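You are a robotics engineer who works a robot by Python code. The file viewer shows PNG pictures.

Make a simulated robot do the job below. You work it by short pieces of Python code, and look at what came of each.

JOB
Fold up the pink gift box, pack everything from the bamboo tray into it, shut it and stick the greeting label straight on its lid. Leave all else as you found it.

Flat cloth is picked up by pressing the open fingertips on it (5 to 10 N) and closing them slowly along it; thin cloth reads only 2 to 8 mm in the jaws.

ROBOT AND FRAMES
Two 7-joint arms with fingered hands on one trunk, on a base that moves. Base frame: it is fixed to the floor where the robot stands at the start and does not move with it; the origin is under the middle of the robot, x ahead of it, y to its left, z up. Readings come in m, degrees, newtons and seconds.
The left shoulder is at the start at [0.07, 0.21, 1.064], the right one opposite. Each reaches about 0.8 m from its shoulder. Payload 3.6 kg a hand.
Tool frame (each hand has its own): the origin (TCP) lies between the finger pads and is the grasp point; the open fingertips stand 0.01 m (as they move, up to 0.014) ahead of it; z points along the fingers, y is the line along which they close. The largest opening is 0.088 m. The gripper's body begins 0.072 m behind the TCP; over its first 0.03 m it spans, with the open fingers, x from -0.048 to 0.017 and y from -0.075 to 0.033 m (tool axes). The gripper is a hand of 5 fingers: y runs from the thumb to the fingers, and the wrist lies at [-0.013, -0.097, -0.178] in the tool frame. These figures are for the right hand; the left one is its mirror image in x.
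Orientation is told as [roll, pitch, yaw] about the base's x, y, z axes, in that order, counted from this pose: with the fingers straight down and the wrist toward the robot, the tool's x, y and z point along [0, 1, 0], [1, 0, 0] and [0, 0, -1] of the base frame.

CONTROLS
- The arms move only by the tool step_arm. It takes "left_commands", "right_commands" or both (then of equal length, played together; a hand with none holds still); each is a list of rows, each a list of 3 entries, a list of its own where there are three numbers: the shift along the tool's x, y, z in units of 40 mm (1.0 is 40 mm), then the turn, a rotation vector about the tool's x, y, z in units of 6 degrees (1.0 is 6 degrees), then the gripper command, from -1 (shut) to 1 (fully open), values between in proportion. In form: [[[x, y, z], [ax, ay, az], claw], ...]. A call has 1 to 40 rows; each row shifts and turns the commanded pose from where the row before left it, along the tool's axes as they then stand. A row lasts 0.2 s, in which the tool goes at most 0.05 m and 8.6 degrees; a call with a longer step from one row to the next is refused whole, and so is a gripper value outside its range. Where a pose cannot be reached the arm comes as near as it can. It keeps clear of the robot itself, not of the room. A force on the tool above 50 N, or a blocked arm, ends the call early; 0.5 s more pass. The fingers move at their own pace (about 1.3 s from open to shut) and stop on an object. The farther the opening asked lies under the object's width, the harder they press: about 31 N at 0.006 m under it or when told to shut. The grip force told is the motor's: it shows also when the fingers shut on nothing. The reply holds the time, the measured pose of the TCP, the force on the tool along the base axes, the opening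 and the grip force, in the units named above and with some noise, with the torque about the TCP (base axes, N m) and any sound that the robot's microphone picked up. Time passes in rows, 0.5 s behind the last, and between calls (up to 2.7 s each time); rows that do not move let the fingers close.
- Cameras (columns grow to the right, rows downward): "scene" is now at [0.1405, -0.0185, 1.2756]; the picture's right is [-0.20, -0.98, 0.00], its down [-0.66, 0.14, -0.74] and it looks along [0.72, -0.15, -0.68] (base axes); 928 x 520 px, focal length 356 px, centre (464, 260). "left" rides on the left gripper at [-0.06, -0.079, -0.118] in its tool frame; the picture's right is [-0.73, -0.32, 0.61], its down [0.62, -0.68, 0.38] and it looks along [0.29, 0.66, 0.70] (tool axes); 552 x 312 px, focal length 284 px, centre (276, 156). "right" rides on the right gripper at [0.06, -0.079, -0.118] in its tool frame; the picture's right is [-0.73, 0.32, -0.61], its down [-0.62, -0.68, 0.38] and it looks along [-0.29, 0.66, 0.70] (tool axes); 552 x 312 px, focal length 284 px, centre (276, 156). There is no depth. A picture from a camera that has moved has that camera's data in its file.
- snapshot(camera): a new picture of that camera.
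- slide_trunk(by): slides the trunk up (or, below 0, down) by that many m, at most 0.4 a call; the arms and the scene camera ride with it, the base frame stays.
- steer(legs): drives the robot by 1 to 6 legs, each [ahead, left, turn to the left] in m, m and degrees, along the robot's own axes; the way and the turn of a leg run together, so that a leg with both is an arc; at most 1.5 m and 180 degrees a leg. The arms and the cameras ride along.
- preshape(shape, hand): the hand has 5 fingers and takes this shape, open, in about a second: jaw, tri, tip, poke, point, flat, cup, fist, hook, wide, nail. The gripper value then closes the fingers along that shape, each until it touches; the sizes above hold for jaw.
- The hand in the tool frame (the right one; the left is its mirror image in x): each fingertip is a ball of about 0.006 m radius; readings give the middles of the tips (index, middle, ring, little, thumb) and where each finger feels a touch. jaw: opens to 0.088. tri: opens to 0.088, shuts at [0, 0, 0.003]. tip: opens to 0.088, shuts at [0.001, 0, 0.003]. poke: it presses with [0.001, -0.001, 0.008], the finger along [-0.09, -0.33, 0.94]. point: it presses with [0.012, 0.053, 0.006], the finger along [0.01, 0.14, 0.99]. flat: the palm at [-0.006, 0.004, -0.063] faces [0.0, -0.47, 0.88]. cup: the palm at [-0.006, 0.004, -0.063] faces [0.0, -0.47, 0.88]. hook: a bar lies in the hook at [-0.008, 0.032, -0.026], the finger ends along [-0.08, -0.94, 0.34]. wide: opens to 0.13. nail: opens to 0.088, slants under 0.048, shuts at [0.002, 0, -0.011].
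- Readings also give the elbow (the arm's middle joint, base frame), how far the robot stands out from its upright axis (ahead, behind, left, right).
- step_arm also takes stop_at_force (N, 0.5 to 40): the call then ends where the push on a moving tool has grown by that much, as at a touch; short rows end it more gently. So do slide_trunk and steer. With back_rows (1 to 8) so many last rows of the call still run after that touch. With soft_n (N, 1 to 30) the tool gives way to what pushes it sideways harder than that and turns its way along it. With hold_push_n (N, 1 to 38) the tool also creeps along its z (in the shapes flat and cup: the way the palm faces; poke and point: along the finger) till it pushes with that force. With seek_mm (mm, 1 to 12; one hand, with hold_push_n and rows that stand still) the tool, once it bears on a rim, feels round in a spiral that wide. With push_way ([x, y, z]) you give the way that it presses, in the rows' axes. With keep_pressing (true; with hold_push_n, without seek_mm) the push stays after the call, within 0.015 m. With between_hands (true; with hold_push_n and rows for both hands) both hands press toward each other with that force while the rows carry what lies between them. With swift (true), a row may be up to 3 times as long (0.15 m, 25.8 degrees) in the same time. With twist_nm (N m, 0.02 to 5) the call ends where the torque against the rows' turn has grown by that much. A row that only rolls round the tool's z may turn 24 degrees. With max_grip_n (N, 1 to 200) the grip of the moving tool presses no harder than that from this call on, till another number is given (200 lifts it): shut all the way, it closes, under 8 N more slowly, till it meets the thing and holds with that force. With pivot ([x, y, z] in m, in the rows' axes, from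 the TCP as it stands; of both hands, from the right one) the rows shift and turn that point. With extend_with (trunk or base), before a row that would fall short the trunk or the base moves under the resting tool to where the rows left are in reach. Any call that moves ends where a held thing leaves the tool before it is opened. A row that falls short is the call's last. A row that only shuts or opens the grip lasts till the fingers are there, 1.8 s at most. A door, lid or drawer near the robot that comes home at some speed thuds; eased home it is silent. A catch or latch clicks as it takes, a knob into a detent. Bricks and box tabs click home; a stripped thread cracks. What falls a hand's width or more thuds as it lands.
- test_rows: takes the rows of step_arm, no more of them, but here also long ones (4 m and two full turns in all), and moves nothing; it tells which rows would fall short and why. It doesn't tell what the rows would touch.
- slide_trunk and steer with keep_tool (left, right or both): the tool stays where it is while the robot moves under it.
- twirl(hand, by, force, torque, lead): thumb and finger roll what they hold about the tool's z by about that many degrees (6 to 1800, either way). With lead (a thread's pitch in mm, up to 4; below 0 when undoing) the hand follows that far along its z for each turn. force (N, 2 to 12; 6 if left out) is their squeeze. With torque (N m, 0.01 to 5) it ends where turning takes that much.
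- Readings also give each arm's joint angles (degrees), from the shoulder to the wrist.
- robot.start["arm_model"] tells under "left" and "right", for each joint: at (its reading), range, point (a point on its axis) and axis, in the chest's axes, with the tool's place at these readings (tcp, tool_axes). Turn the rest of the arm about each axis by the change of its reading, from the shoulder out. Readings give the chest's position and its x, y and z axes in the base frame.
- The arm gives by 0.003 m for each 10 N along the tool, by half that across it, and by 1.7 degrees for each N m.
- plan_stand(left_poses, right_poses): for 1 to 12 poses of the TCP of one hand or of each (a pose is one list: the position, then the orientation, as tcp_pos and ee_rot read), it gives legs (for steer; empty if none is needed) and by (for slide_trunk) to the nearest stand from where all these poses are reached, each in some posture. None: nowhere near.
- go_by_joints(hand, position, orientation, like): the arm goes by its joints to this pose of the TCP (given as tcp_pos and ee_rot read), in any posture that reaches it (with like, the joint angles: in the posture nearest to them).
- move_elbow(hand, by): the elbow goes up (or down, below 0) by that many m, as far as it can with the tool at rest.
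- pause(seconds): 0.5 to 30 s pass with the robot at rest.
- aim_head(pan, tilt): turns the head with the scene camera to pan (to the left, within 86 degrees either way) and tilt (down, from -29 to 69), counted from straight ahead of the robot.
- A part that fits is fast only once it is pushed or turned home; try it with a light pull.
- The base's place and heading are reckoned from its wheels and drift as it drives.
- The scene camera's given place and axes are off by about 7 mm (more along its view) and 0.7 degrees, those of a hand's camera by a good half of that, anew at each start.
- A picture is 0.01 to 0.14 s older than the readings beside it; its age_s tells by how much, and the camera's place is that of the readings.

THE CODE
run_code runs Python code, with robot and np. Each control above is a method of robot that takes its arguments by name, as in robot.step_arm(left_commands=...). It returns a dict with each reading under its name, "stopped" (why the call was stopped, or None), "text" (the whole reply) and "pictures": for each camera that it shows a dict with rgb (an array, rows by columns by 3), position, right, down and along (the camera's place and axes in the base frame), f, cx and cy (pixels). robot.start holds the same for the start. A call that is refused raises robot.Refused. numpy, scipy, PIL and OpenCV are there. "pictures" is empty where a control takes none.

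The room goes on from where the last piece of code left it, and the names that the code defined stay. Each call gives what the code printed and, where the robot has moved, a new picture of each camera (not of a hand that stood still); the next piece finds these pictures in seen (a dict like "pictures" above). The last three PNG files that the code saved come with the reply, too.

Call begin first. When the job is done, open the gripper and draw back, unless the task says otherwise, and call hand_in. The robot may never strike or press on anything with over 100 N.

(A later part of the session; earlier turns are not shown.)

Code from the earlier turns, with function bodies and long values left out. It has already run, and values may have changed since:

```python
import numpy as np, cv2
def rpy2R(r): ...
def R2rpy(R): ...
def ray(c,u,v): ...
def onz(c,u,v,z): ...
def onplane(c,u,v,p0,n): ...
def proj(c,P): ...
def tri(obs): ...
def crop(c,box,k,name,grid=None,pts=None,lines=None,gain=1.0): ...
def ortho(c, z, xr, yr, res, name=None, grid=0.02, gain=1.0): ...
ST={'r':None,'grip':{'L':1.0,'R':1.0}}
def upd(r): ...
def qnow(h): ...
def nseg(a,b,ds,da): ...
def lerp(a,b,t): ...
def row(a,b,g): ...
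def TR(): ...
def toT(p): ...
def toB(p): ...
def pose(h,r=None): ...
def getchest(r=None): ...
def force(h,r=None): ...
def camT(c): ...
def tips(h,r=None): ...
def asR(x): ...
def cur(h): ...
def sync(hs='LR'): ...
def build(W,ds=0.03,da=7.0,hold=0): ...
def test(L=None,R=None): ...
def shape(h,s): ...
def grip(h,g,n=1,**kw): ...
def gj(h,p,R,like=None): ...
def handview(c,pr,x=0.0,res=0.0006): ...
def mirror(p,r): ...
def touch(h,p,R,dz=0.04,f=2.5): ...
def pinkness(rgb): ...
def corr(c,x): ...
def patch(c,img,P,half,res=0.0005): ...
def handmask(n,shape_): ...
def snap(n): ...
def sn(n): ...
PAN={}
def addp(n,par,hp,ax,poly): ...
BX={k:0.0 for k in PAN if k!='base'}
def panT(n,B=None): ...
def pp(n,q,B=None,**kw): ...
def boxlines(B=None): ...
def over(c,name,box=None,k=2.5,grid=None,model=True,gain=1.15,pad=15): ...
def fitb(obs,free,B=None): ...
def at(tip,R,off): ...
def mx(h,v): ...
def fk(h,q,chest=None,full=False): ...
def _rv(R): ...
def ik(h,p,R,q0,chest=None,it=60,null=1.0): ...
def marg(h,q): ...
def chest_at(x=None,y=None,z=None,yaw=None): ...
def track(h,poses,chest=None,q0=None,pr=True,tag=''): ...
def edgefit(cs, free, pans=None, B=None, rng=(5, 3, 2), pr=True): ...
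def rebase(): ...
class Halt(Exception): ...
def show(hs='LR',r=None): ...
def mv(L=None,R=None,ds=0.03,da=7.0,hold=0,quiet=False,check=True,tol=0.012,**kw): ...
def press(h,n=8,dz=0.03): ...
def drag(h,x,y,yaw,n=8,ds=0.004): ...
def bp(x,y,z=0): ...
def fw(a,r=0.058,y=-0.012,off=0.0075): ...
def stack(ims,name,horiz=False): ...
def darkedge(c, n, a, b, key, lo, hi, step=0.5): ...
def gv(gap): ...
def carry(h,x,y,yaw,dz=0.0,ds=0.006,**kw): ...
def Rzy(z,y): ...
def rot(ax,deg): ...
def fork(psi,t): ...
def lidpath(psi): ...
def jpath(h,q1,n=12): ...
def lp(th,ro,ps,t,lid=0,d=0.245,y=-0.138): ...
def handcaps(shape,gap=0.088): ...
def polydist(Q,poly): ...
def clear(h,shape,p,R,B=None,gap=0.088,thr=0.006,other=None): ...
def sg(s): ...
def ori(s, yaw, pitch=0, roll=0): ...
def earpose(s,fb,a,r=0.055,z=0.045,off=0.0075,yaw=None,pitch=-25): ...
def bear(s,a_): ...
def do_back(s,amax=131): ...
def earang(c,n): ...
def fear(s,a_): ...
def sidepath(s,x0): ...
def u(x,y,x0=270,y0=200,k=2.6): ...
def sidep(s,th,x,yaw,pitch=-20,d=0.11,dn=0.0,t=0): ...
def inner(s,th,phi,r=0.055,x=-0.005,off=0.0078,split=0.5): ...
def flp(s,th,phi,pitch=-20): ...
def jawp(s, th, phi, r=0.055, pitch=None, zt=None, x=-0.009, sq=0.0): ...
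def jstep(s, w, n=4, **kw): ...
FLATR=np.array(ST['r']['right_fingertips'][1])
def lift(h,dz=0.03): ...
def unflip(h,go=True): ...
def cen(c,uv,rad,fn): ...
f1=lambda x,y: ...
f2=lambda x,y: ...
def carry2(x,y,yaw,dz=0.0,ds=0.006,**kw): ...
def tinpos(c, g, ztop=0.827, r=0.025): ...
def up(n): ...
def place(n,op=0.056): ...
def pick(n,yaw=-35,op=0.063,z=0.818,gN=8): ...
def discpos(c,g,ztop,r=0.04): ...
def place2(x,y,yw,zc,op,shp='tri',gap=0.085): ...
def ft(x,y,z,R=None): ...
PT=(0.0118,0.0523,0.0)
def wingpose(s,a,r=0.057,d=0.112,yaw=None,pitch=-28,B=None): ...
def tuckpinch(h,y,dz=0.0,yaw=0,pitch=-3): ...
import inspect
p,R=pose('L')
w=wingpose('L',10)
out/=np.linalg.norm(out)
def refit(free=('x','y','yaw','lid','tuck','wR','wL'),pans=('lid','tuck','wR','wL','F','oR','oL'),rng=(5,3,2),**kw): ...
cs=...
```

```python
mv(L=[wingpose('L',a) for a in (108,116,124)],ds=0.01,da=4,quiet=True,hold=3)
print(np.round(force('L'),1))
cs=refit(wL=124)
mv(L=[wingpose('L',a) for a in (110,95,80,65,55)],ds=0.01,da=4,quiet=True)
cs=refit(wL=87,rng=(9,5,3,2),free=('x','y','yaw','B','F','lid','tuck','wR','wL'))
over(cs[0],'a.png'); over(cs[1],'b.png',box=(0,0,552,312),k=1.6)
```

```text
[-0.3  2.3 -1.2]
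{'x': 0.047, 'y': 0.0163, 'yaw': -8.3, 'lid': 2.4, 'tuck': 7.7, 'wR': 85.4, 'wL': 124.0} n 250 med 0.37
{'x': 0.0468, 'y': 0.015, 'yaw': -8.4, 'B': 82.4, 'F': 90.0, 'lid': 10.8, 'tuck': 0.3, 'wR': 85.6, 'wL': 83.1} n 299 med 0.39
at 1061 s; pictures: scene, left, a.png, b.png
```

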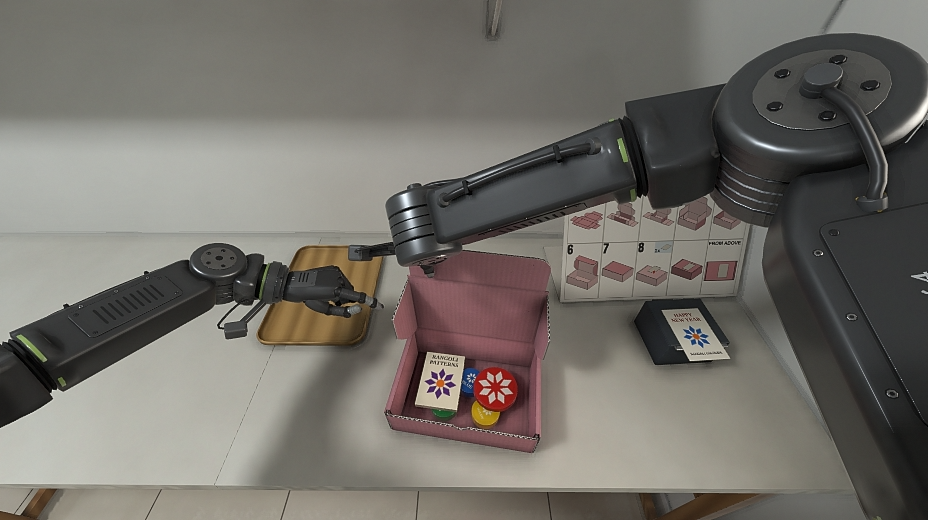

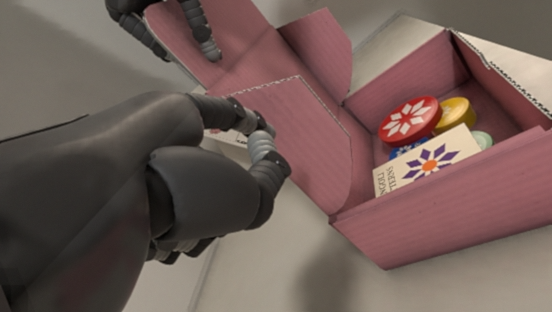

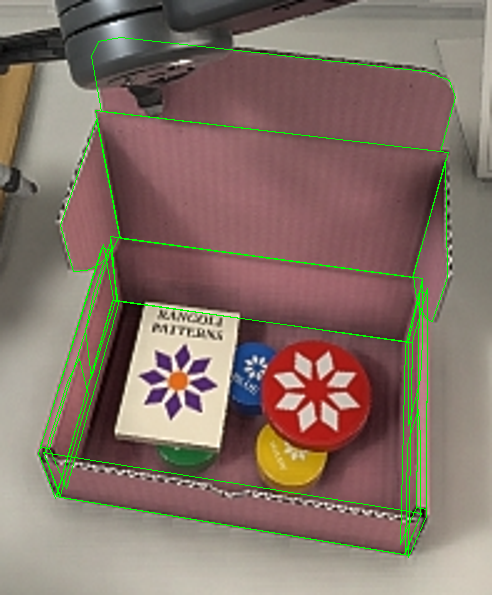

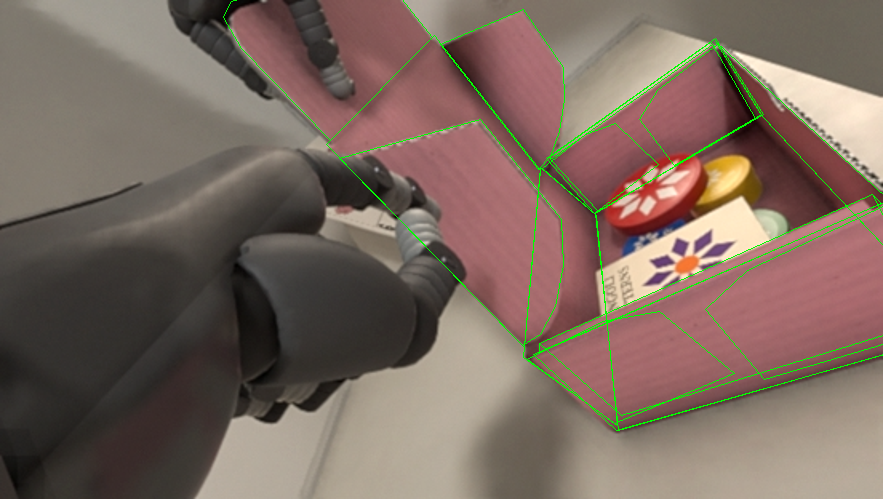

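```python
mv(L=[wingpose('L',a) for a in (70,85,100,112,123)],ds=0.01,da=4,quiet=True)
mv(L=[wingpose('L',a) for a in (110,95,80,65,55)],ds=0.01,da=4,quiet=True)
grip('R',gv(0.05),2)
sync()
p,R=pose('R'); pl,Rl=pose('L')
mv(R=[(p+[0.0,0,0.095],R)],L=[(pl+[-0.02,0.04,0.0],Rl)],ds=0.02,quiet=True)
mv(R=[(np.array([0.06,-0.16,1.16]),ori('R',40,-10)),(np.array([0.02,-0.25,1.03]),rpy2R([0,-15,55]))],quiet=True)
cs=refit(wL=87,B=86,F=87,lid=5,rng=(9,5,3,2),free=('x','y','yaw','B','F','lid','tuck','wR','wL'),pans=('lid','tuck','wR','wL','F','oR','oL','B'))
over(cs[0],'a.png',k=3); over(cs[1],'b.png',box=(0,0,552,312),k=1.8); over(cs[2],'c.png',box=(0,0,552,312),k=1.8)
```

```text
R p [0.1399 0.074  1.0538] rpy [-0.1 -3.  -0.2] Fm [0.4 0.2 0.2] gap 0.0488 gf 0.0 q [ 112    5 -117  100   66  -67  104] elb [-0.02 -0.2   1.35]
{'x': 0.0469, 'y': 0.0157, 'yaw': -8.2, 'B': 82.7, 'F': 89.7, 'lid': 7.5, 'tuck': 0.9, 'wR': 85.5, 'wL': 87.3} n 445 med 0.46
at 1073 s; pictures: scene, right, left, a.png, b.png, c.png
```

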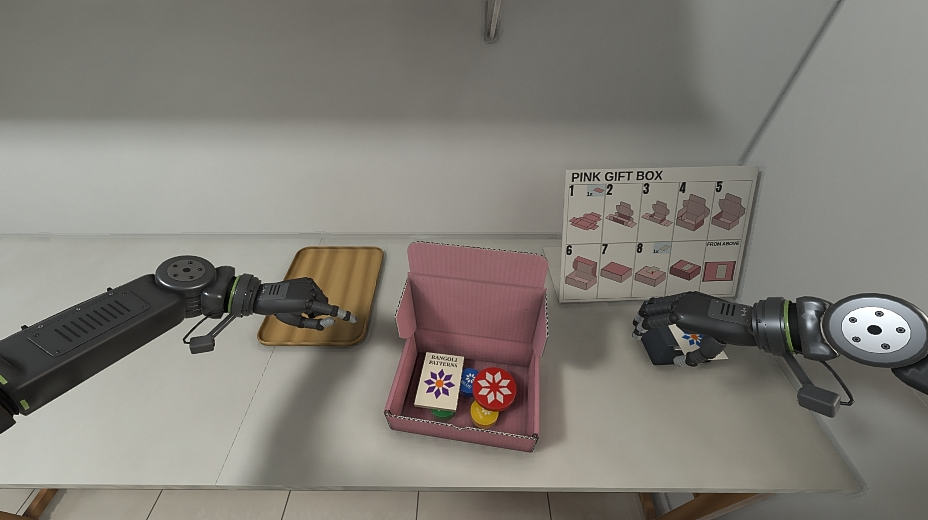

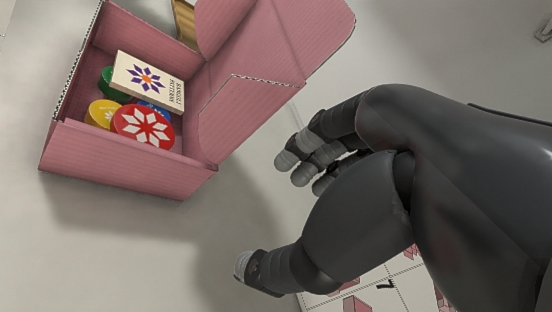

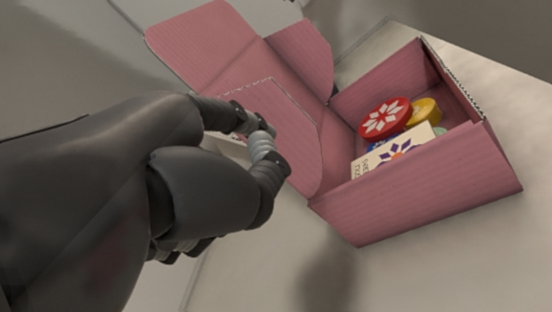

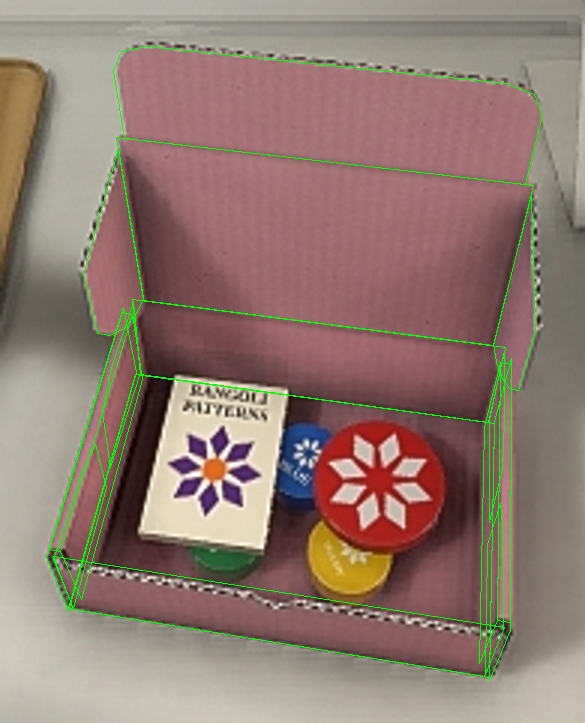

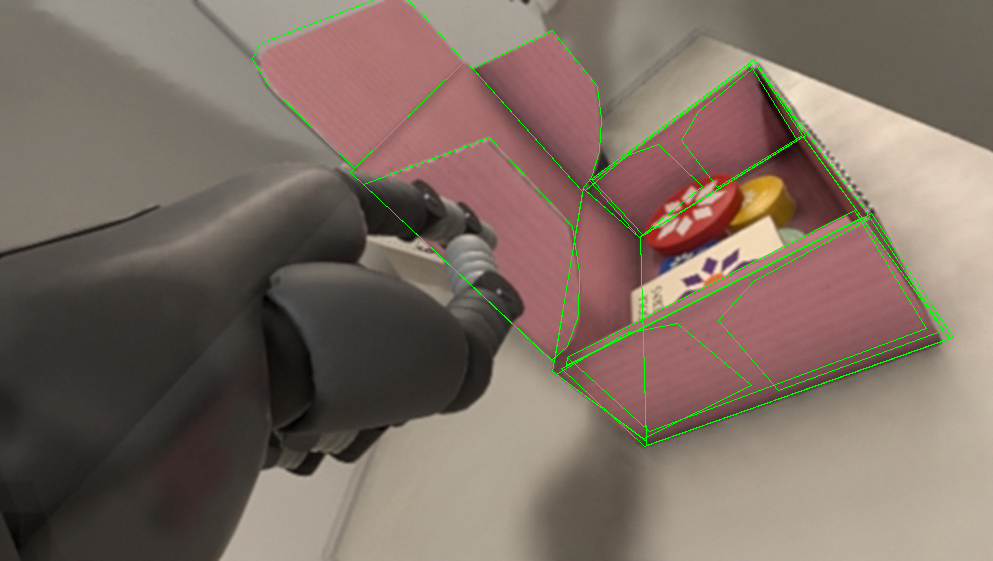

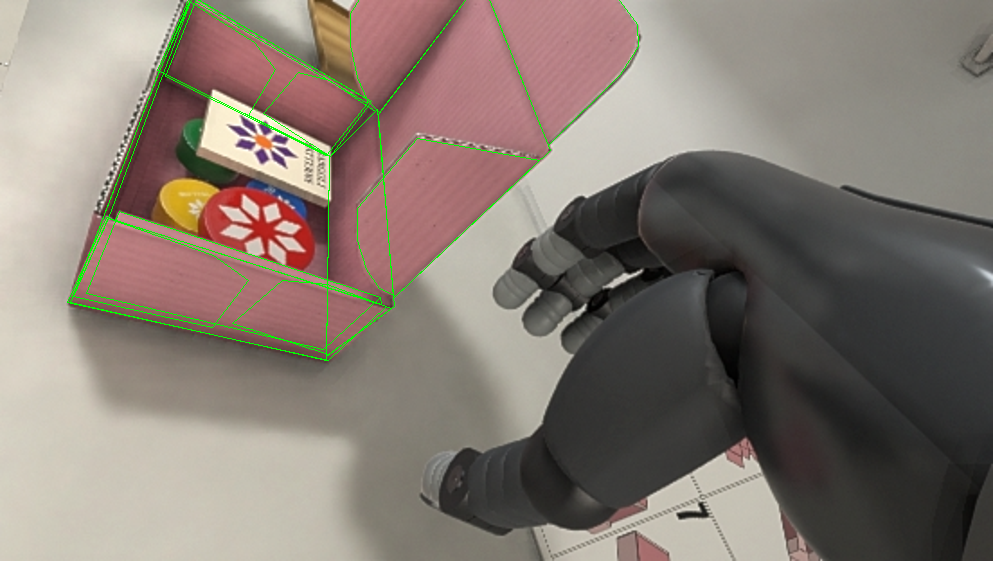

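```python
crop(cs[2],(20,60,260,220),4,'a.png',gain=1.1)
crop(cs[1],(280,30,540,260),3.5,'b.png',gain=1.5)
crop(cs[0],(375,320,565,465),5,'c.png',gain=1.2)
```

```text
at 1073 s; pictures: a.png, b.png, c.png
```

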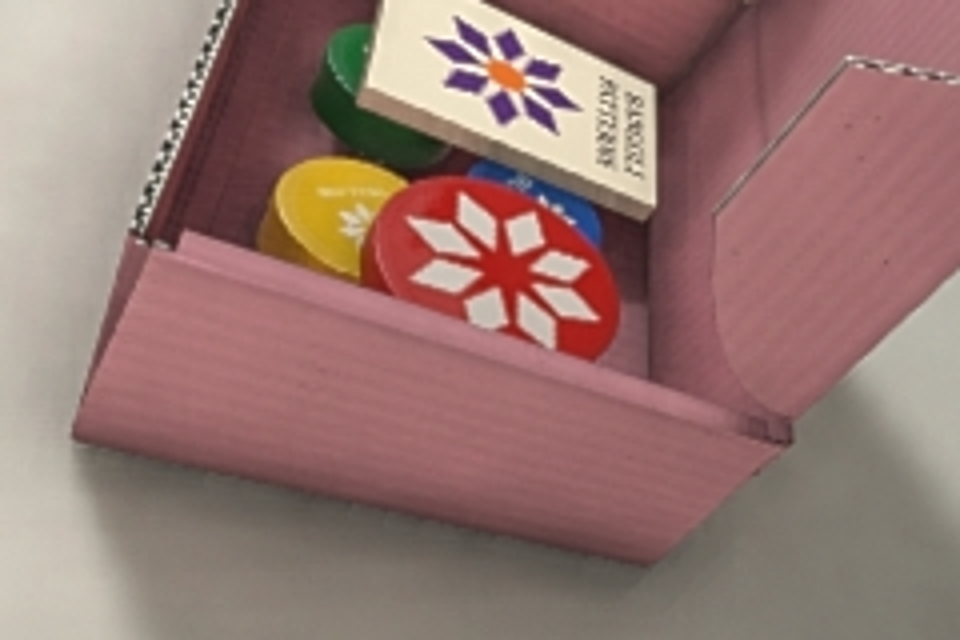

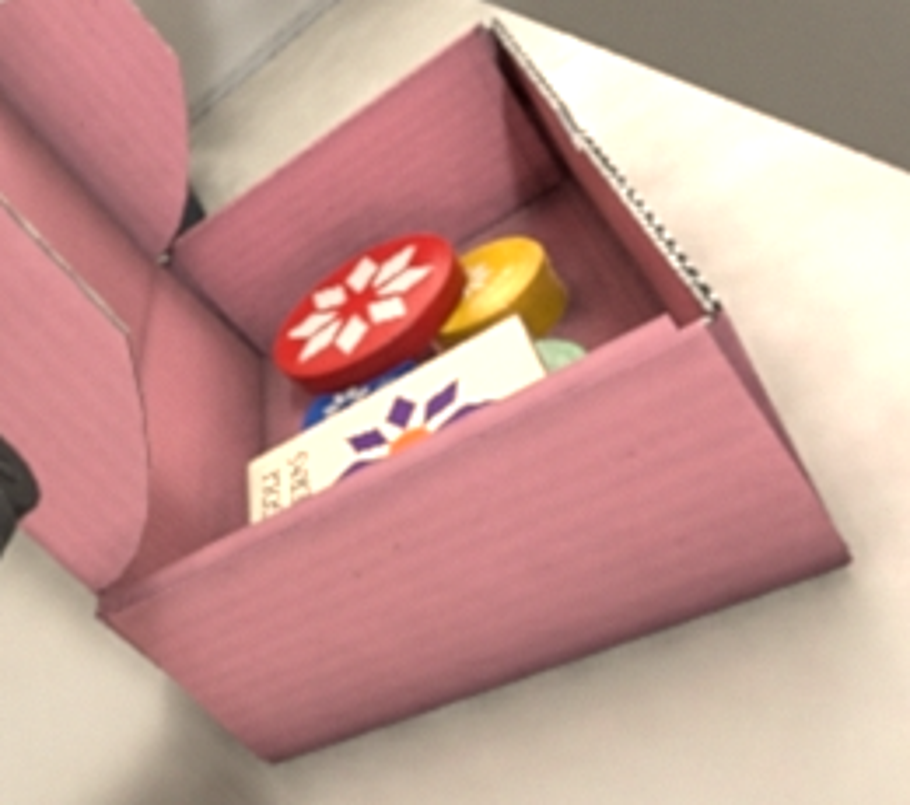

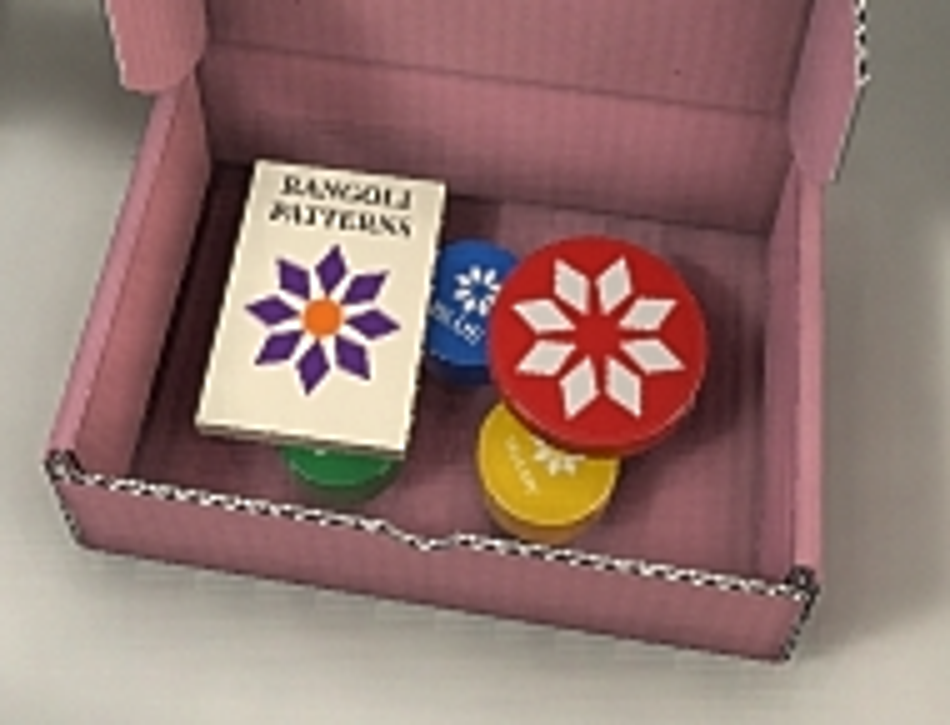

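```python
def inbox(p):
    return rot('z',-BX['yaw'])@(np.array(p)-[BX['x'],BX['y'],0.8]) if isinstance(rot('z',0),np.ndarray) else None
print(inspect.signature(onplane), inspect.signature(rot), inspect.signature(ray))
def onboxy(c,uv,y):
    d=ray(c,*uv) if len(inspect.signature(ray).parameters)==3 else ray(c,uv)
    n=np.array([-np.sin(np.radians(BX['yaw'])),np.cos(np.radians(BX['yaw'])),0]); p0=np.array([BX['x'],BX['y'],0])+n*y
    t=(p0-c['position'])@n/(d@n); q=c['position']+t*d-[BX['x'],BX['y'],0.8]
    ex=np.array([n[1],-n[0],0]); return np.round([q@ex,q@n,q[2]],4)
for nm,(u_,v_) in dict(Ftop=(132,237),otopF=(157,248),baseF=(73,437),baseB=(648,565),Btop=(793,440),otopB=(775,442)).items():
    print('R',nm,onboxy(cs[2],(20+u_/4,60+v_/4),-0.125))
for nm,(u_,v_) in dict(Ftop=(722,310),otopF=(703,323),baseF=(850,558),baseB=(275,762),Btop=(97,612)).items():
    print('L',nm,onboxy(cs[1],(280+u_/3.5,30+v_/3.5),0.125))
for k in ('F','B','oR','tR','iR','beR','feR'): print(k,np.round(PAN[k]['poly'][:,:2],4).tolist())
```

```text
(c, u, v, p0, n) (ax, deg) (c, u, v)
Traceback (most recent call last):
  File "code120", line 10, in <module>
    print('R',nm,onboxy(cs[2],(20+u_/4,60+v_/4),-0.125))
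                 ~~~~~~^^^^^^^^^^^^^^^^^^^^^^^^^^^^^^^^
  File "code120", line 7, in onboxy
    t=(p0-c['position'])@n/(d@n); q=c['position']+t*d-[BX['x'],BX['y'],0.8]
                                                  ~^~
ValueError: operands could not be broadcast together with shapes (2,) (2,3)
at 1073 s; pictures: none, as the robot has not moved
```

```python
def onboxy(c,uv,y):
    n=np.array([-np.sin(np.radians(BX['yaw'])),np.cos(np.radians(BX['yaw'])),0]); p0=np.array([BX['x'],BX['y'],0])+n*y
    q=onplane(c,uv[0],uv[1],p0,n)-[BX['x'],BX['y'],0.8]
    ex=np.array([n[1],-n[0],0]); return np.round([q@ex,q@n,q[2]],4)
for nm,(u_,v_) in dict(Ftop=(132,237),otopF=(157,248),baseF=(73,437),baseB=(648,565),Btop=(793,440),otopB=(775,442)).items():
    print('R',nm,onboxy(cs[2],(20+u_/4,60+v_/4),-0.125))
for nm,(u_,v_) in dict(Ftop=(722,310),otopF=(703,323),baseF=(850,558),baseB=(275,762),Btop=(97,612)).items():
    print('L',nm,onboxy(cs[1],(280+u_/3.5,30+v_/3.5),0.125))
for k in ('F','B','oR','tR','iR','beR','feR'): print(k,np.round(PAN[k]['poly'][:,:2],4).tolist())
```

```text
R Ftop [-0.0848 -0.125   0.0817]
R otopF [-0.08   -0.125   0.0807]
R baseF [-0.0794 -0.125   0.0016]
R baseB [ 0.0799 -0.125   0.0011]
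R Btop [ 0.0831 -0.125   0.0847]
R otopB [ 0.0788 -0.125   0.0813]
L Ftop [-0.0815  0.125   0.0806]
L otopF [-0.0776  0.125   0.0799]
L baseF [-0.076   0.125   0.0035]
L baseB [0.0786 0.125  0.0034]
L Btop [0.0828 0.125  0.0838]
F [[-0.079, -0.1205], [-0.157, -0.1205], [-0.157, 0.1205], [-0.079, 0.1205]]
B [[0.079, -0.12], [0.157, -0.12], [0.157, 0.12], [0.079, 0.12]]
oR [[-0.0805, -0.1235], [-0.0805, -0.2025], [0.0805, -0.2025], [0.0805, -0.1235]]
tR [[-0.0765, -0.2025], [-0.0765, -0.209], [0.0765, -0.209], [0.0765, -0.2025]]
iR [[-0.0765, -0.209], [-0.074, -0.2845], [0.074, -0.2845], [0.0765, -0.209]]
beR [[0.0815, -0.12], [0.0815, -0.195], [0.139, -0.195], [0.151, -0.171], [0.154, -0.12]]
feR [[-0.0815, -0.1205], [-0.0815, -0.195], [-0.139, -0.195], [-0.151, -0.171], [-0.154, -0.1205]]
at 1073 s; pictures: none, as the robot has not moved
```

```python
BX.update(B=86.8,F=87,lid=2)
edgefit(cs,['x','y','yaw','lid','tuck','wR','wL'],pans=['lid','tuck','wR','wL','oR','oL'],rng=(5,3,2))
def tuckB(a,r=0.058,y=0.0,yaw=85,pitch=-5,roll=0,B=None,**kw):
    return at(pp('tuck',[0.3125+r,y,-0.0078],B=B,tuck=a,**kw),ori('R',yaw,pitch,roll),PT)
def braceA(d=0.03,y=0.0,yaw=30,pitch=-28,off=0.0078,roll=0):
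    return at(pp('lid',[0.3125-d,y,off]),ori('L',yaw,pitch,roll),mx('L',FLATR))
for yaw,pitch,roll in ((85,-5,0),(85,-5,15),(85,-5,-15),(70,-5,15),(90,0,0),(75,0,20)):
    print(yaw,pitch,roll,np.round(ori('R',yaw,pitch,roll)[:,2],2))
    for a in (0,30,60,100):
        p,R=tuckB(a,yaw=yaw,pitch=pitch,roll=roll); B=dict(BX,tuck=a)
        print('   ',a,clear('R','point',p,R,B=B,thr=0.01))
    track('R',[tuckB(a,yaw=yaw,pitch=pitch,roll=roll) for a in (-10,0,30,60,100)],chest_at(),q0=qnow('R'))
for yaw in (20,30,40):
  for pitch in (-28,-38):
    p,R=braceA(yaw=yaw,pitch=pitch)
    print(yaw,pitch,np.round(p,3),clear('L','flat',p,R,B=dict(BX,tuck=102),thr=0.012))
    track('L',[(p-[0.06,0,0],R),(p,R)],chest_at(),q0=qnow('L'))
```

```text
{'x': 0.0509, 'y': 0.0147, 'yaw': -8.3, 'lid': 2.7, 'tuck': 2.5, 'wR': 86.0, 'wL': 87.1} n 314 med 0.44
85 -5 0 [ 0.02  0.08 -1.  ]
    0 thumb/tuck:-8 index/tuck:1
    30 thumb/tuck:0 index/tuck:1
    60 index/tuck:2 thumb/tuck:8
    100 index/tuck:1
 R score 24 ['34/j3', '33/j3', '31/j3', '28/j3', '24/j3'] q0 [ 107   38 -113   93  129  -41  -40] elb [-0.06 -0.37  1.31] [-0.08 -0.39  1.31]
85 -5 15 [-0.23  0.14 -0.96]
    0 thumb/tuck:-3 index/tuck:1
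    30 index/tuck:2 thumb/tuck:4
    60 index/tuck:2
    100 index/tuck:1 little/tuck:4 ring/tuck:4 little/lid:5 middle/tuck:8
 R score 23 ['23/j5', '24/j5', '27/j5', '30/j5', '33/j5'] q0 [ 100   34 -107   79  141  -56  -45] elb [-0.05 -0.35  1.29] [-0.07 -0.38  1.27]
85 -5 -15 [ 0.27  0.02 -0.96]
    0 thumb/tuck:-5 index/tuck:-2
    30 thumb/tuck:-4 index/tuck:1
    60 index/tuck:2 thumb/tuck:4
    100 index/tuck:1
 R score 21 ['28/j3', '27/j3', '25/j3', '24/j4', '22/j4'] q0 [ 113   40 -119  105  105  -28  -24] elb [-0.08 -0.38  1.33] [-0.08 -0.39  1.31]
70 -5 15 [-0.19  0.2  -0.96]
    0 thumb/tuck:-5 index/tuck:2 middle/tuck:6
    30 thumb/tuck:-3 index/tuck:2
    60 index/tuck:2 thumb/tuck:5
    100 index/tuck:1 ring/tuck:5 little/tuck:6 middle/tuck:9
 R score 23 ['31/j5', '32/j5', '30/j3', '27/j3', '24/j3'] q0 [ 106   40 -114   94  133  -40  -25] elb [-0.07 -0.38  1.31] [-0.08 -0.39  1.3 ]
90 0 0 [ 0.  0. -1.]
    0 thumb/tuck:-3 index/tuck:1
    30 index/tuck:1 thumb/tuck:5
    60 index/tuck:1
    100 index/tuck:1
 R score 26 ['32/j6', '33/j6', '32/j3', '30/j3', '27/j3'] q0 [ 108   34 -113   88  131  -49  -45] elb [-0.05 -0.35  1.32] [-0.07 -0.37  1.32]
75 0 20 [-0.31  0.14 -0.94]
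    0 thumb/tuck:-5 index/tuck:2
    30 index/tuck:2 thumb/tuck:2
    60 index/tuck:2
    100 index/tuck:1 little/tuck:3 ring/tuck:4 little/lid:8 middle/tuck:9
 R score 24 ['25/j5', '26/j5', '29/j5', '32/j5', '31/j3'] q0 [ 104   35 -111   83  139  -53  -31] elb [-0.05 -0.35  1.3 ] [-0.07 -0.38  1.29]
20 -28 [0.06  0.029 0.949] middle/lid:-1 ring/lid:0 little/tuck:1 palm/tuck:1 index/tuck:2 middle/tuck:3 ring/tuck:3 thumb/tuck:6
 L score -6 ['4/j5', '1/j5!7mm'] q0 [  52   43 -100  137  160   70  -97] elb [-0.13  0.41  1.09] [-0.06  0.38  1.19]
20 -38 [0.07  0.024 0.937] middle/lid:-1 ring/lid:0
 L score 13 ['13/j4', '16/j5'] q0 [ 41  44 -96 131 141  63 -92] elb [-0.16  0.41  1.07] [-0.14  0.41  1.08]
30 -28 [0.066 0.041 0.949] palm/tuck:-3 ring/lid:-3 middle/lid:-1 little/tuck:0 index/tuck:2 middle/tuck:2 ring/tuck:2 little/lid:6 thumb/tuck:6
 L score 3 ['7/j5', '3/j5'] q0 [  79   44 -126  136  157   59  -78] elb [-0.08  0.42  1.19] [-0.07  0.41  1.21]
30 -38 [0.074 0.034 0.937] ring/lid:-4 middle/lid:-1 little/lid:5
 L score 14 ['14/j4', '17/j5'] q0 [ 46  50 -97 130 141  47 -89] elb [-0.16  0.44  1.09] [-0.14  0.43  1.11]
40 -28 [0.073 0.051 0.949] ring/lid:-7 palm/tuck:-3 little/lid:-2 middle/lid:-1 index/tuck:1 little/tuck:2 middle/tuck:3 ring/tuck:4 thumb/tuck:6
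 L score 12 ['12/j4', '12/j5'] q0 [  86   48 -132  132  151   42  -74] elb [-0.09  0.43  1.22] [-0.08  0.42  1.22]
40 -38 [0.08  0.043 0.937] ring/lid:-7 little/lid:-3 middle/lid:-1 palm/wL:11
 L score 17 ['17/j4', '22/j5'] q0 [ 48  55 -95 127 139  30 -86] elb [-0.17  0.46  1.11] [-0.14  0.44  1.12]
at 1073 s; pictures: none, as the robot has not moved
```

```python
for yaw,pitch,roll in ((85,10,0),(85,10,15),(85,15,25),(70,12,15),(95,8,15),(60,15,25)):
    print(yaw,pitch,roll,np.round(ori('R',yaw,pitch,roll)[:,2],2))
    for a in (0,30):
        p,R=tuckB(a,yaw=yaw,pitch=pitch,roll=roll); B=dict(BX,tuck=a)
        print('   ',a,clear('R','point',p,R,B=B,thr=0.01))
    track('R',[tuckB(a,yaw=yaw,pitch=pitch,roll=roll) for a in (-10,0,30)],chest_at(),q0=qnow('R'))
IDX=np.array([0.005,0.049,0.002])
def tuckJ(a,r=0.056,y=0.0,yaw=10,pitch=0,roll=0,B=None,**kw):
    return at(pp('tuck',[0.3125+r,y,-0.0078],B=B,tuck=a,**kw),ori('R',yaw,pitch,roll),IDX)
for yaw,pitch in ((0,0),(15,0),(30,0),(15,-10),(30,-10),(45,0)):
    print('jaw',yaw,pitch)
    for a in (0,30,60,100):
        p,R=tuckJ(a,yaw=yaw,pitch=pitch); B=dict(BX,tuck=a)
        pa,Ra=braceA(yaw=25,pitch=-38)
        print('   ',a,clear('R','jaw',p,R,B=B,thr=0.008,other=('L','flat',pa,Ra,0.088)))
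    track('R',[tuckJ(a,yaw=yaw,pitch=pitch) for a in (-10,0,30,60,100)],chest_at(),q0=qnow('R'))
```

```text
85 10 0 [-0.04 -0.17 -0.98]
    0 index/tuck:1 thumb/tuck:2
    30 index/tuck:1 thumb/tuck:9
 R score 27 ['27/j6', '28/j6', '31/j3'] q0 [ 112   30 -115   88  123  -54  -30] elb [-0.05 -0.33  1.34] [-0.06 -0.34  1.35]
85 10 15 [-0.29 -0.1  -0.95]
    0 index/tuck:1 thumb/tuck:4
    30 index/tuck:1
 R score 16 ['16/j6', '17/j6', '21/j6'] q0 [ 107   26 -113   74  137  -65  -36] elb [-0.03 -0.31  1.32] [-0.05 -0.33  1.33]
85 15 25 [-0.47 -0.13 -0.88]
    0 index/tuck:1 thumb/tuck:8
    30 index/tuck:1
 R score 4 ['5/j6', '6/j6', '11/j6'] q0 [ 105   20 -114   62  143  -76  -35] elb [-0.02 -0.28  1.31] [-0.03 -0.31  1.33]
70 12 15 [-0.32 -0.05 -0.94]
    0 index/tuck:2 thumb/tuck:3
    30 index/tuck:2 thumb/tuck:9
 R score 24 ['24/j6', '25/j6', '29/j6'] q0 [ 110   30 -115   85  130  -57  -14] elb [-0.05 -0.33  1.33] [-0.06 -0.35  1.34]
95 8 15 [-0.27 -0.12 -0.96]
    0 index/tuck:1 thumb/tuck:6
    30 index/tuck:1
 R score 9 ['9/j6', '11/j6', '16/j6'] q0 [ 105   22 -113   66  142  -72  -49] elb [-0.03 -0.29  1.31] [-0.04 -0.32  1.32]
60 15 25 [-0.48  0.08 -0.88]
    0 index/tuck:2 thumb/tuck:4 middle/tuck:8
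    30 index/tuck:2
 R score 24 ['24/j6', '25/j6', '29/j6'] q0 [ 109   31 -115   85  134  -57   -3] elb [-0.05 -0.34  1.33] [-0.06 -0.35  1.34]
jaw 0 0
    0 index/tuck:-8 middle/tuck:-1 ring/tuck:-1 little/tuck:1
    30 index/tuck:0 middle/tuck:0 ring/tuck:2
    60 middle/tuck:0 index/tuck:1 ring/tuck:2
    100 middle/tuck:-1 index/tuck:0 ring/tuck:2 index/other index:20
 R score 16 ['16/j6', '16/j6', '16/j6', '16/j6', '16/j6'] q0 [ 125   13 -123  113   75  -65  111] elb [-0.06 -0.24  1.41] [-0.05 -0.2   1.41]
jaw 15 0
    0 index/tuck:-7 middle/tuck:3 ring/tuck:6
    30 index/tuck:0 middle/tuck:4
    60 index/tuck:0 middle/tuck:1 ring/tuck:6
    100 middle/tuck:-2 index/tuck:0 ring/tuck:1 index/other index:20
 R score 14 ['17/j6', '17/j6', '17/j6', '16/j4', '14/j4'] q0 [ 118   24 -117  117   67  -64   94] elb [-0.05 -0.3   1.37] [-0.04 -0.26  1.38]
jaw 30 0
    0 index/tuck:-7 middle/tuck:6
    30 index/tuck:1 middle/tuck:6
    60 index/tuck:0 middle/tuck:3
    100 middle/tuck:-2 index/tuck:0 ring/tuck:0 middle/other index:20
 R score 13 ['23/j6', '22/j6', '19/j4', '15/j4', '13/j4'] q0 [ 112   33 -111  117   66  -58   73] elb [-0.06 -0.34  1.34] [-0.04 -0.33  1.33]
jaw 15 -10
    0 index/tuck:-6 middle/tuck:0 ring/tuck:3 little/tuck:8
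    30 index/tuck:-2 middle/tuck:4 ring/tuck:8
    60 index/tuck:1 middle/tuck:2 ring/tuck:6
    100 middle/tuck:-2 index/tuck:0 ring/tuck:1 index/other index:20
 R score 10 ['15/j6', '15/j6', '14/j4', '11/j4', '10/j4'] q0 [ 118   23 -120  123   51  -66  108] elb [-0.05 -0.3   1.37] [-0.04 -0.23  1.39]
jaw 30 -10
    0 index/tuck:-7 middle/tuck:3
    30 index/tuck:-2 middle/tuck:7
    60 index/tuck:1 middle/tuck:3
    100 middle/tuck:-2 index/tuck:0 ring/tuck:0 middle/other index:20
 R score 7 ['20/j4', '18/j4', '12/j4', '8/j4', '8/j4'] q0 [ 105   37 -108  124   47  -61   82] elb [-0.06 -0.36  1.31] [-0.04 -0.34  1.3 ]
jaw 45 0
    0 index/tuck:-6
    30 index/tuck:1
    60 index/tuck:0 middle/tuck:5
    100 middle/tuck:-3 ring/tuck:-1 index/tuck:0 middle/other index:19
 R score 14 ['30/j4', '28/j4', '21/j4', '16/j4', '14/j4'] q0 [ 114   36 -115  114   75  -45   51] elb [-0.07 -0.36  1.35] [-0.06 -0.36  1.32]
at 1073 s; pictures: none, as the robot has not moved
```

```python
def tB(a,r=0.060,y=0.0,B=None):
    return tuckB(a,r=r,y=y,yaw=80,pitch=np.interp(a,[0,50],[10,5]),roll=np.interp(a,[0,50],[13,0]),B=B)
sync()
pa,Ra=braceA(yaw=25,pitch=-38,off=0.0105,y=-0.012)
fwd=np.array([np.cos(np.radians(BX['yaw'])),np.sin(np.radians(BX['yaw'])),0])
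pl,Rl=pose('L')
Lw=[(np.array([0.0,0.22,0.97]),ori('L',50,-30)),(pa-0.05*fwd+[0,0.04,0.01],ori('L',35,-38))]
b0=tB(-14)
Rw=[(np.array([0.03,-0.20,1.13]),ori('R',70,0)),(b0[0]+[0,0,0.05],b0[1])]
print(test(L=Lw,R=Rw)['text'][:200])
mv(L=Lw[:1],R=Rw[:1],quiet=True)
shape('L','flat'); shape('R','point'); sync()
print(clear('L','flat',*Lw[1],thr=0.02))
mv(L=[Lw[1]+(1.0,)],R=[Rw[1]+(1.0,)])
print(ST['r']['left_fingertips'],ST['r']['right_fingertips'])
cs=refit()
over(cs[0],'a.png')
```

```text
every row is in reach
left fingertips at the last pose, as now bent (base frame): [[0.63, 0.116, 0.979], [0.571, 0.168, 0.98], [0.573, 0.182, 0.982], [0.575, 0.192, 0.985], [0.597, 0.129, 0.98]]
right fingertips at the last pose, as now bent (base frame): [[0.756, 0.1, 1.139], [0.769, 0.099, 1.135], [0.784, 0.1, 1.136], [0.799, 0.101, 1.142], [0.759, 0.038, 1.149]]
every row is in reach
left fingertips at the last pose, as now bent (base frame): [[0.63, 0.116, 0.979], [0.571, 0.168, 0.98], [0.573, 0.182, 0.982], [0.575, 0.192, 0.985], [0.597, 0.129, 0.98]]
right

L p [0.018  0.0656 0.9469] rpy [ -0.  -38.  -43.4] F [0.4 0.1 0.8] gap 0.0 gf 0.0 q [ 40  60 -86 132 144  32 -92] elb [-0.2   0.47  1.11]
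R p [ 0.1515 -0.0542  1.1467] rpy [13.1  9.8 72. ] F [0.  0.4 0. ] gap 0.0805 gf 0.0 q [ 110   29 -107   77  132  -69  -26] elb [-0.05 -0.32  1.33]
[[-0.0103, 0.0804, -0.0203], [0.0098, 0.0885, -0.0161], [0.0275, 0.0828, -0.0196], [0.0455, 0.0638, -0.031], [-0.0353, 0.0464, -0.0387]] [[0.0123, 0.0522, -0.0001], [-0.0077, -0.0052, -0.0486], [-0.0204, -0.0081, -0.0524], [-0.031, -0.0076, -0.0562], [0.0147, 0.0252, -0.0228]]
{'x': 0.0476, 'y': 0.0137, 'yaw': -8.2, 'lid': 0.7, 'tuck': 5.4, 'wR': 87.0, 'wL': 87.2} n 286 med 0.5
at 1082 s; pictures: scene, right, left, a.png
```

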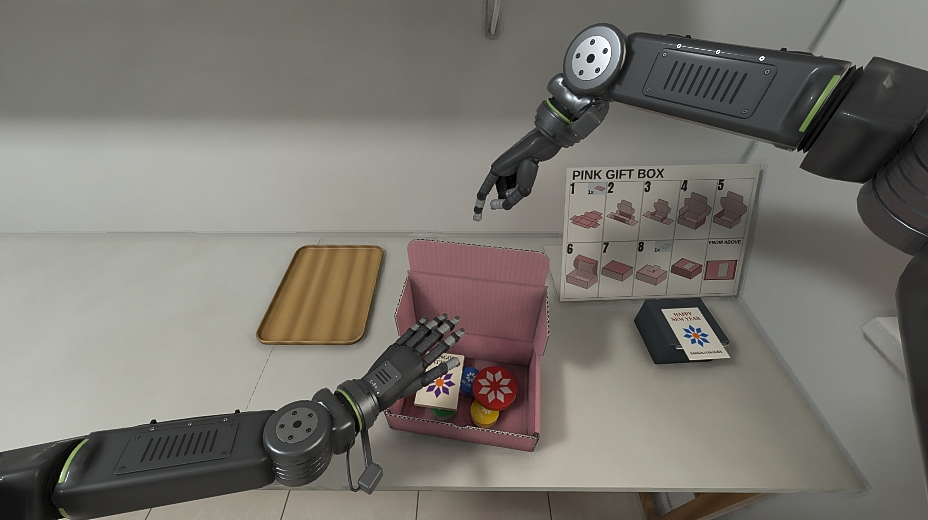

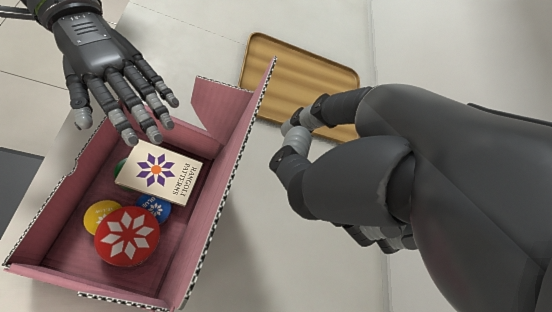

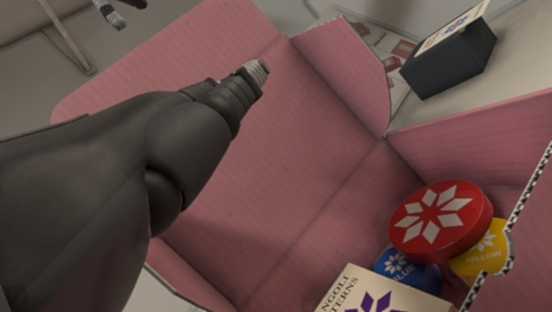

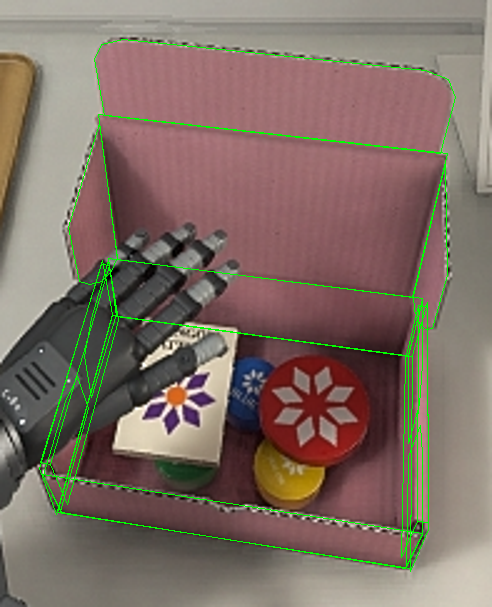

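```python
sync()
pa,Ra=braceA(yaw=25,pitch=-38,off=0.0105,y=-0.012)
b0=tB(-10)
mv(L=[(pa-0.015*fwd,Ra),(pa,Ra)],R=[(b0[0]+[0,0,0.02],b0[1]),b0],ds=0.01,stop_at_force=3)
cs=refit()
over(cs[2],'b.png',box=(0,0,552,312),k=1.6)
Bf=dict(BX)
for a in (12,26,40):
    mv(R=[tB(a-7,B=Bf),tB(a,B=Bf)],ds=0.01,da=4,quiet=True)
    print(a,np.round(force('R'),1),np.round(force('L'),1))
    if np.linalg.norm(force('R'))>8: break
cs=refit(tuck=38,rng=(9,5,3,2))
over(cs[0],'a.png'); over(cs[2],'c.png',box=(0,0,552,312),k=1.6)
```

```text
L p [0.0688 0.0152 0.9383] rpy [  0.  -38.1 -33.1] F [-0.5 -0.4  0.8] gap 0.0 gf 0.1 q [ 42  43 -86 124 151  48 -97] elb [-0.15  0.41  1.06]
R p [ 0.1514 -0.0551  1.0978] rpy [13.3  9.9 71.6] F [-0.7 -0.9 -0.1] gap 0.0805 gf 0.1 q [ 107   29 -109   80  130  -63  -27] elb [-0.04 -0.33  1.32]
{'x': 0.0471, 'y': 0.0135, 'yaw': -8.3, 'lid': 1.4, 'tuck': 3.7, 'wR': 87.8, 'wL': 86.6} n 224 med 0.28
12 [2.2 0.1 0.7] [-3.   0.3  0. ]
26 [ 3.7 -0.5  0.4] [-4.6  1.1 -1.4]
40 [ 3.9 -0.5  0.9] [-4.   1.  -1.9]
{'x': 0.0602, 'y': 0.0107, 'yaw': -7.2, 'lid': 5.5, 'tuck': 35.0, 'wR': 87.5, 'wL': 87.4} n 113 med 0.38
at 1089 s; pictures: scene, right, left, b.png, a.png, c.png
```

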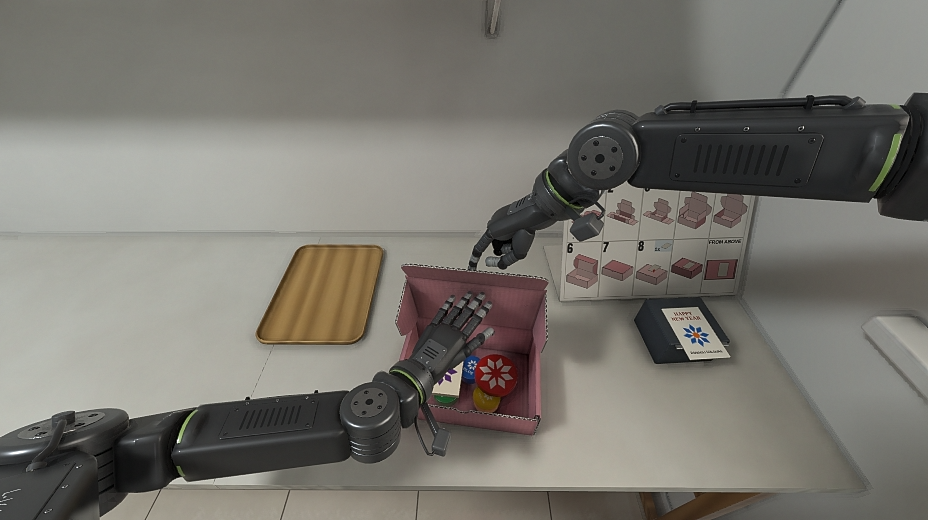

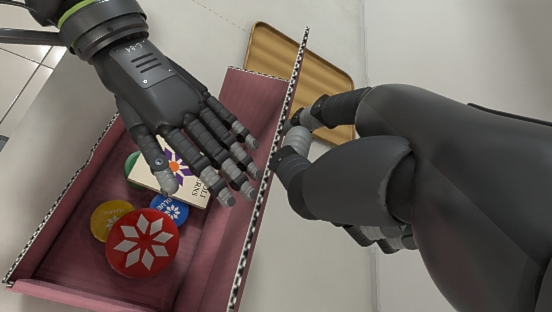

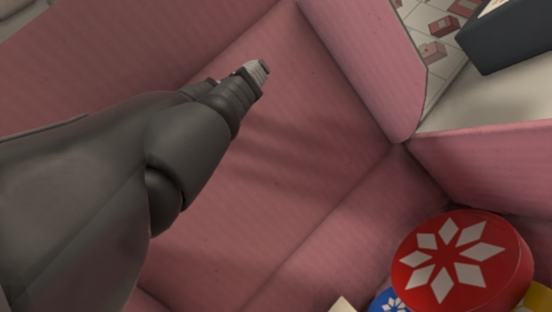

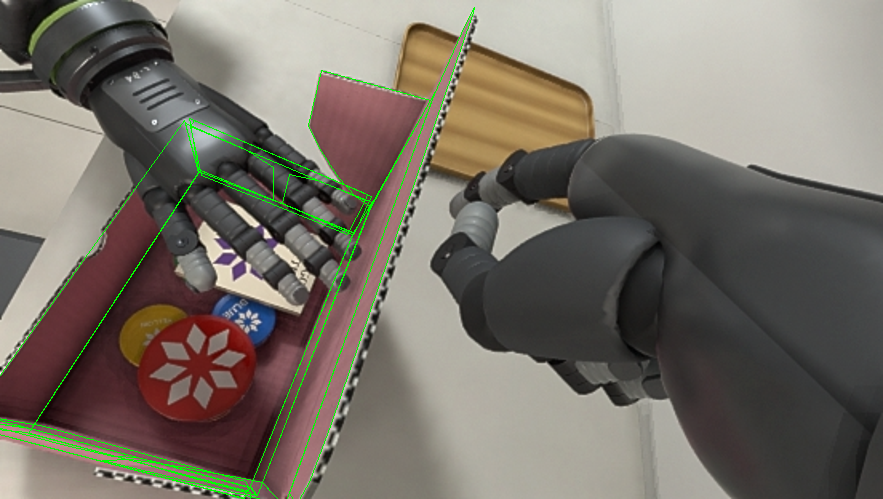

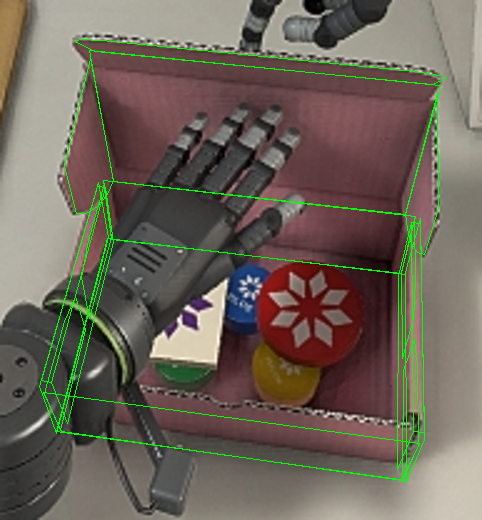

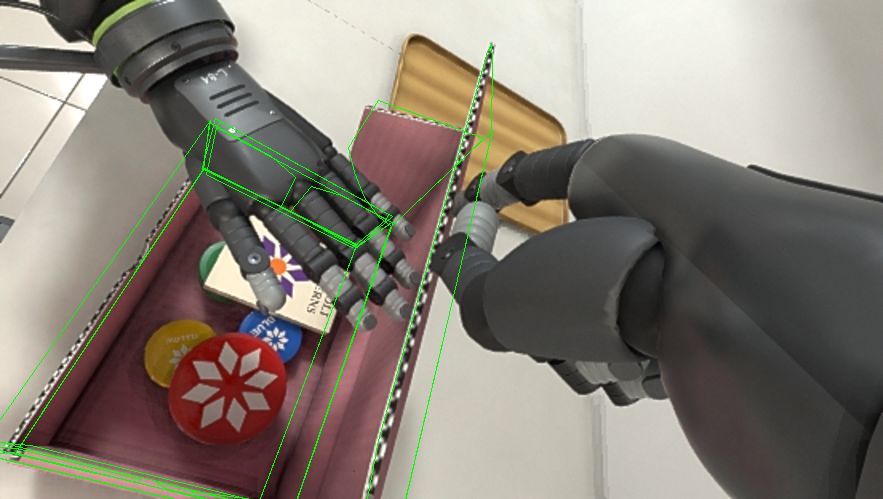

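```python
best=None
for pit,lid,dx in ((5,12,0.058),(-5,12,0.058),(8,16,0.055),(-8,16,0.055),(0,10,0.07)):
    B=dict(Bf,x=dx,pitch=pit,z=0.079*np.sin(np.radians(abs(pit))),lid=lid,tuck=32)
    r_=edgefit(cs,['x','y','yaw','pitch','z','lid','tuck'],pans=['lid','tuck','wR','wL','F','oR','oL'],B=B,rng=(9,6,4,3,2))
    print(type(r_))
crop(cs[0],(375,250,565,465),4,'a.png',gain=1.2)
```

```text
{'x': 0.0704, 'y': 0.0105, 'yaw': -7.2, 'pitch': 1.7, 'z': -0.0007, 'lid': 15.0, 'tuck': 19.3} n 205 med 0.25
<class 'NoneType'>
{'x': 0.0718, 'y': 0.0099, 'yaw': -7.2, 'pitch': 0.4, 'z': -0.0016, 'lid': 13.7, 'tuck': 42.5} n 176 med 0.31
<class 'NoneType'>
{'x': 0.0705, 'y': 0.0105, 'yaw': -7.2, 'pitch': 1.6, 'z': -0.0009, 'lid': 14.8, 'tuck': 19.3} n 208 med 0.24
<class 'NoneType'>
{'x': 0.0718, 'y': 0.0089, 'yaw': -7.2, 'pitch': 0.1, 'z': -0.0025, 'lid': 26.8, 'tuck': 61.9} n 126 med 0.28
<class 'NoneType'>
{'x': 0.0705, 'y': 0.0105, 'yaw': -7.2, 'pitch': 1.6, 'z': -0.0009, 'lid': 14.8, 'tuck': 19.3} n 207 med 0.24
<class 'NoneType'>
at 1089 s; pictures: a.png
```

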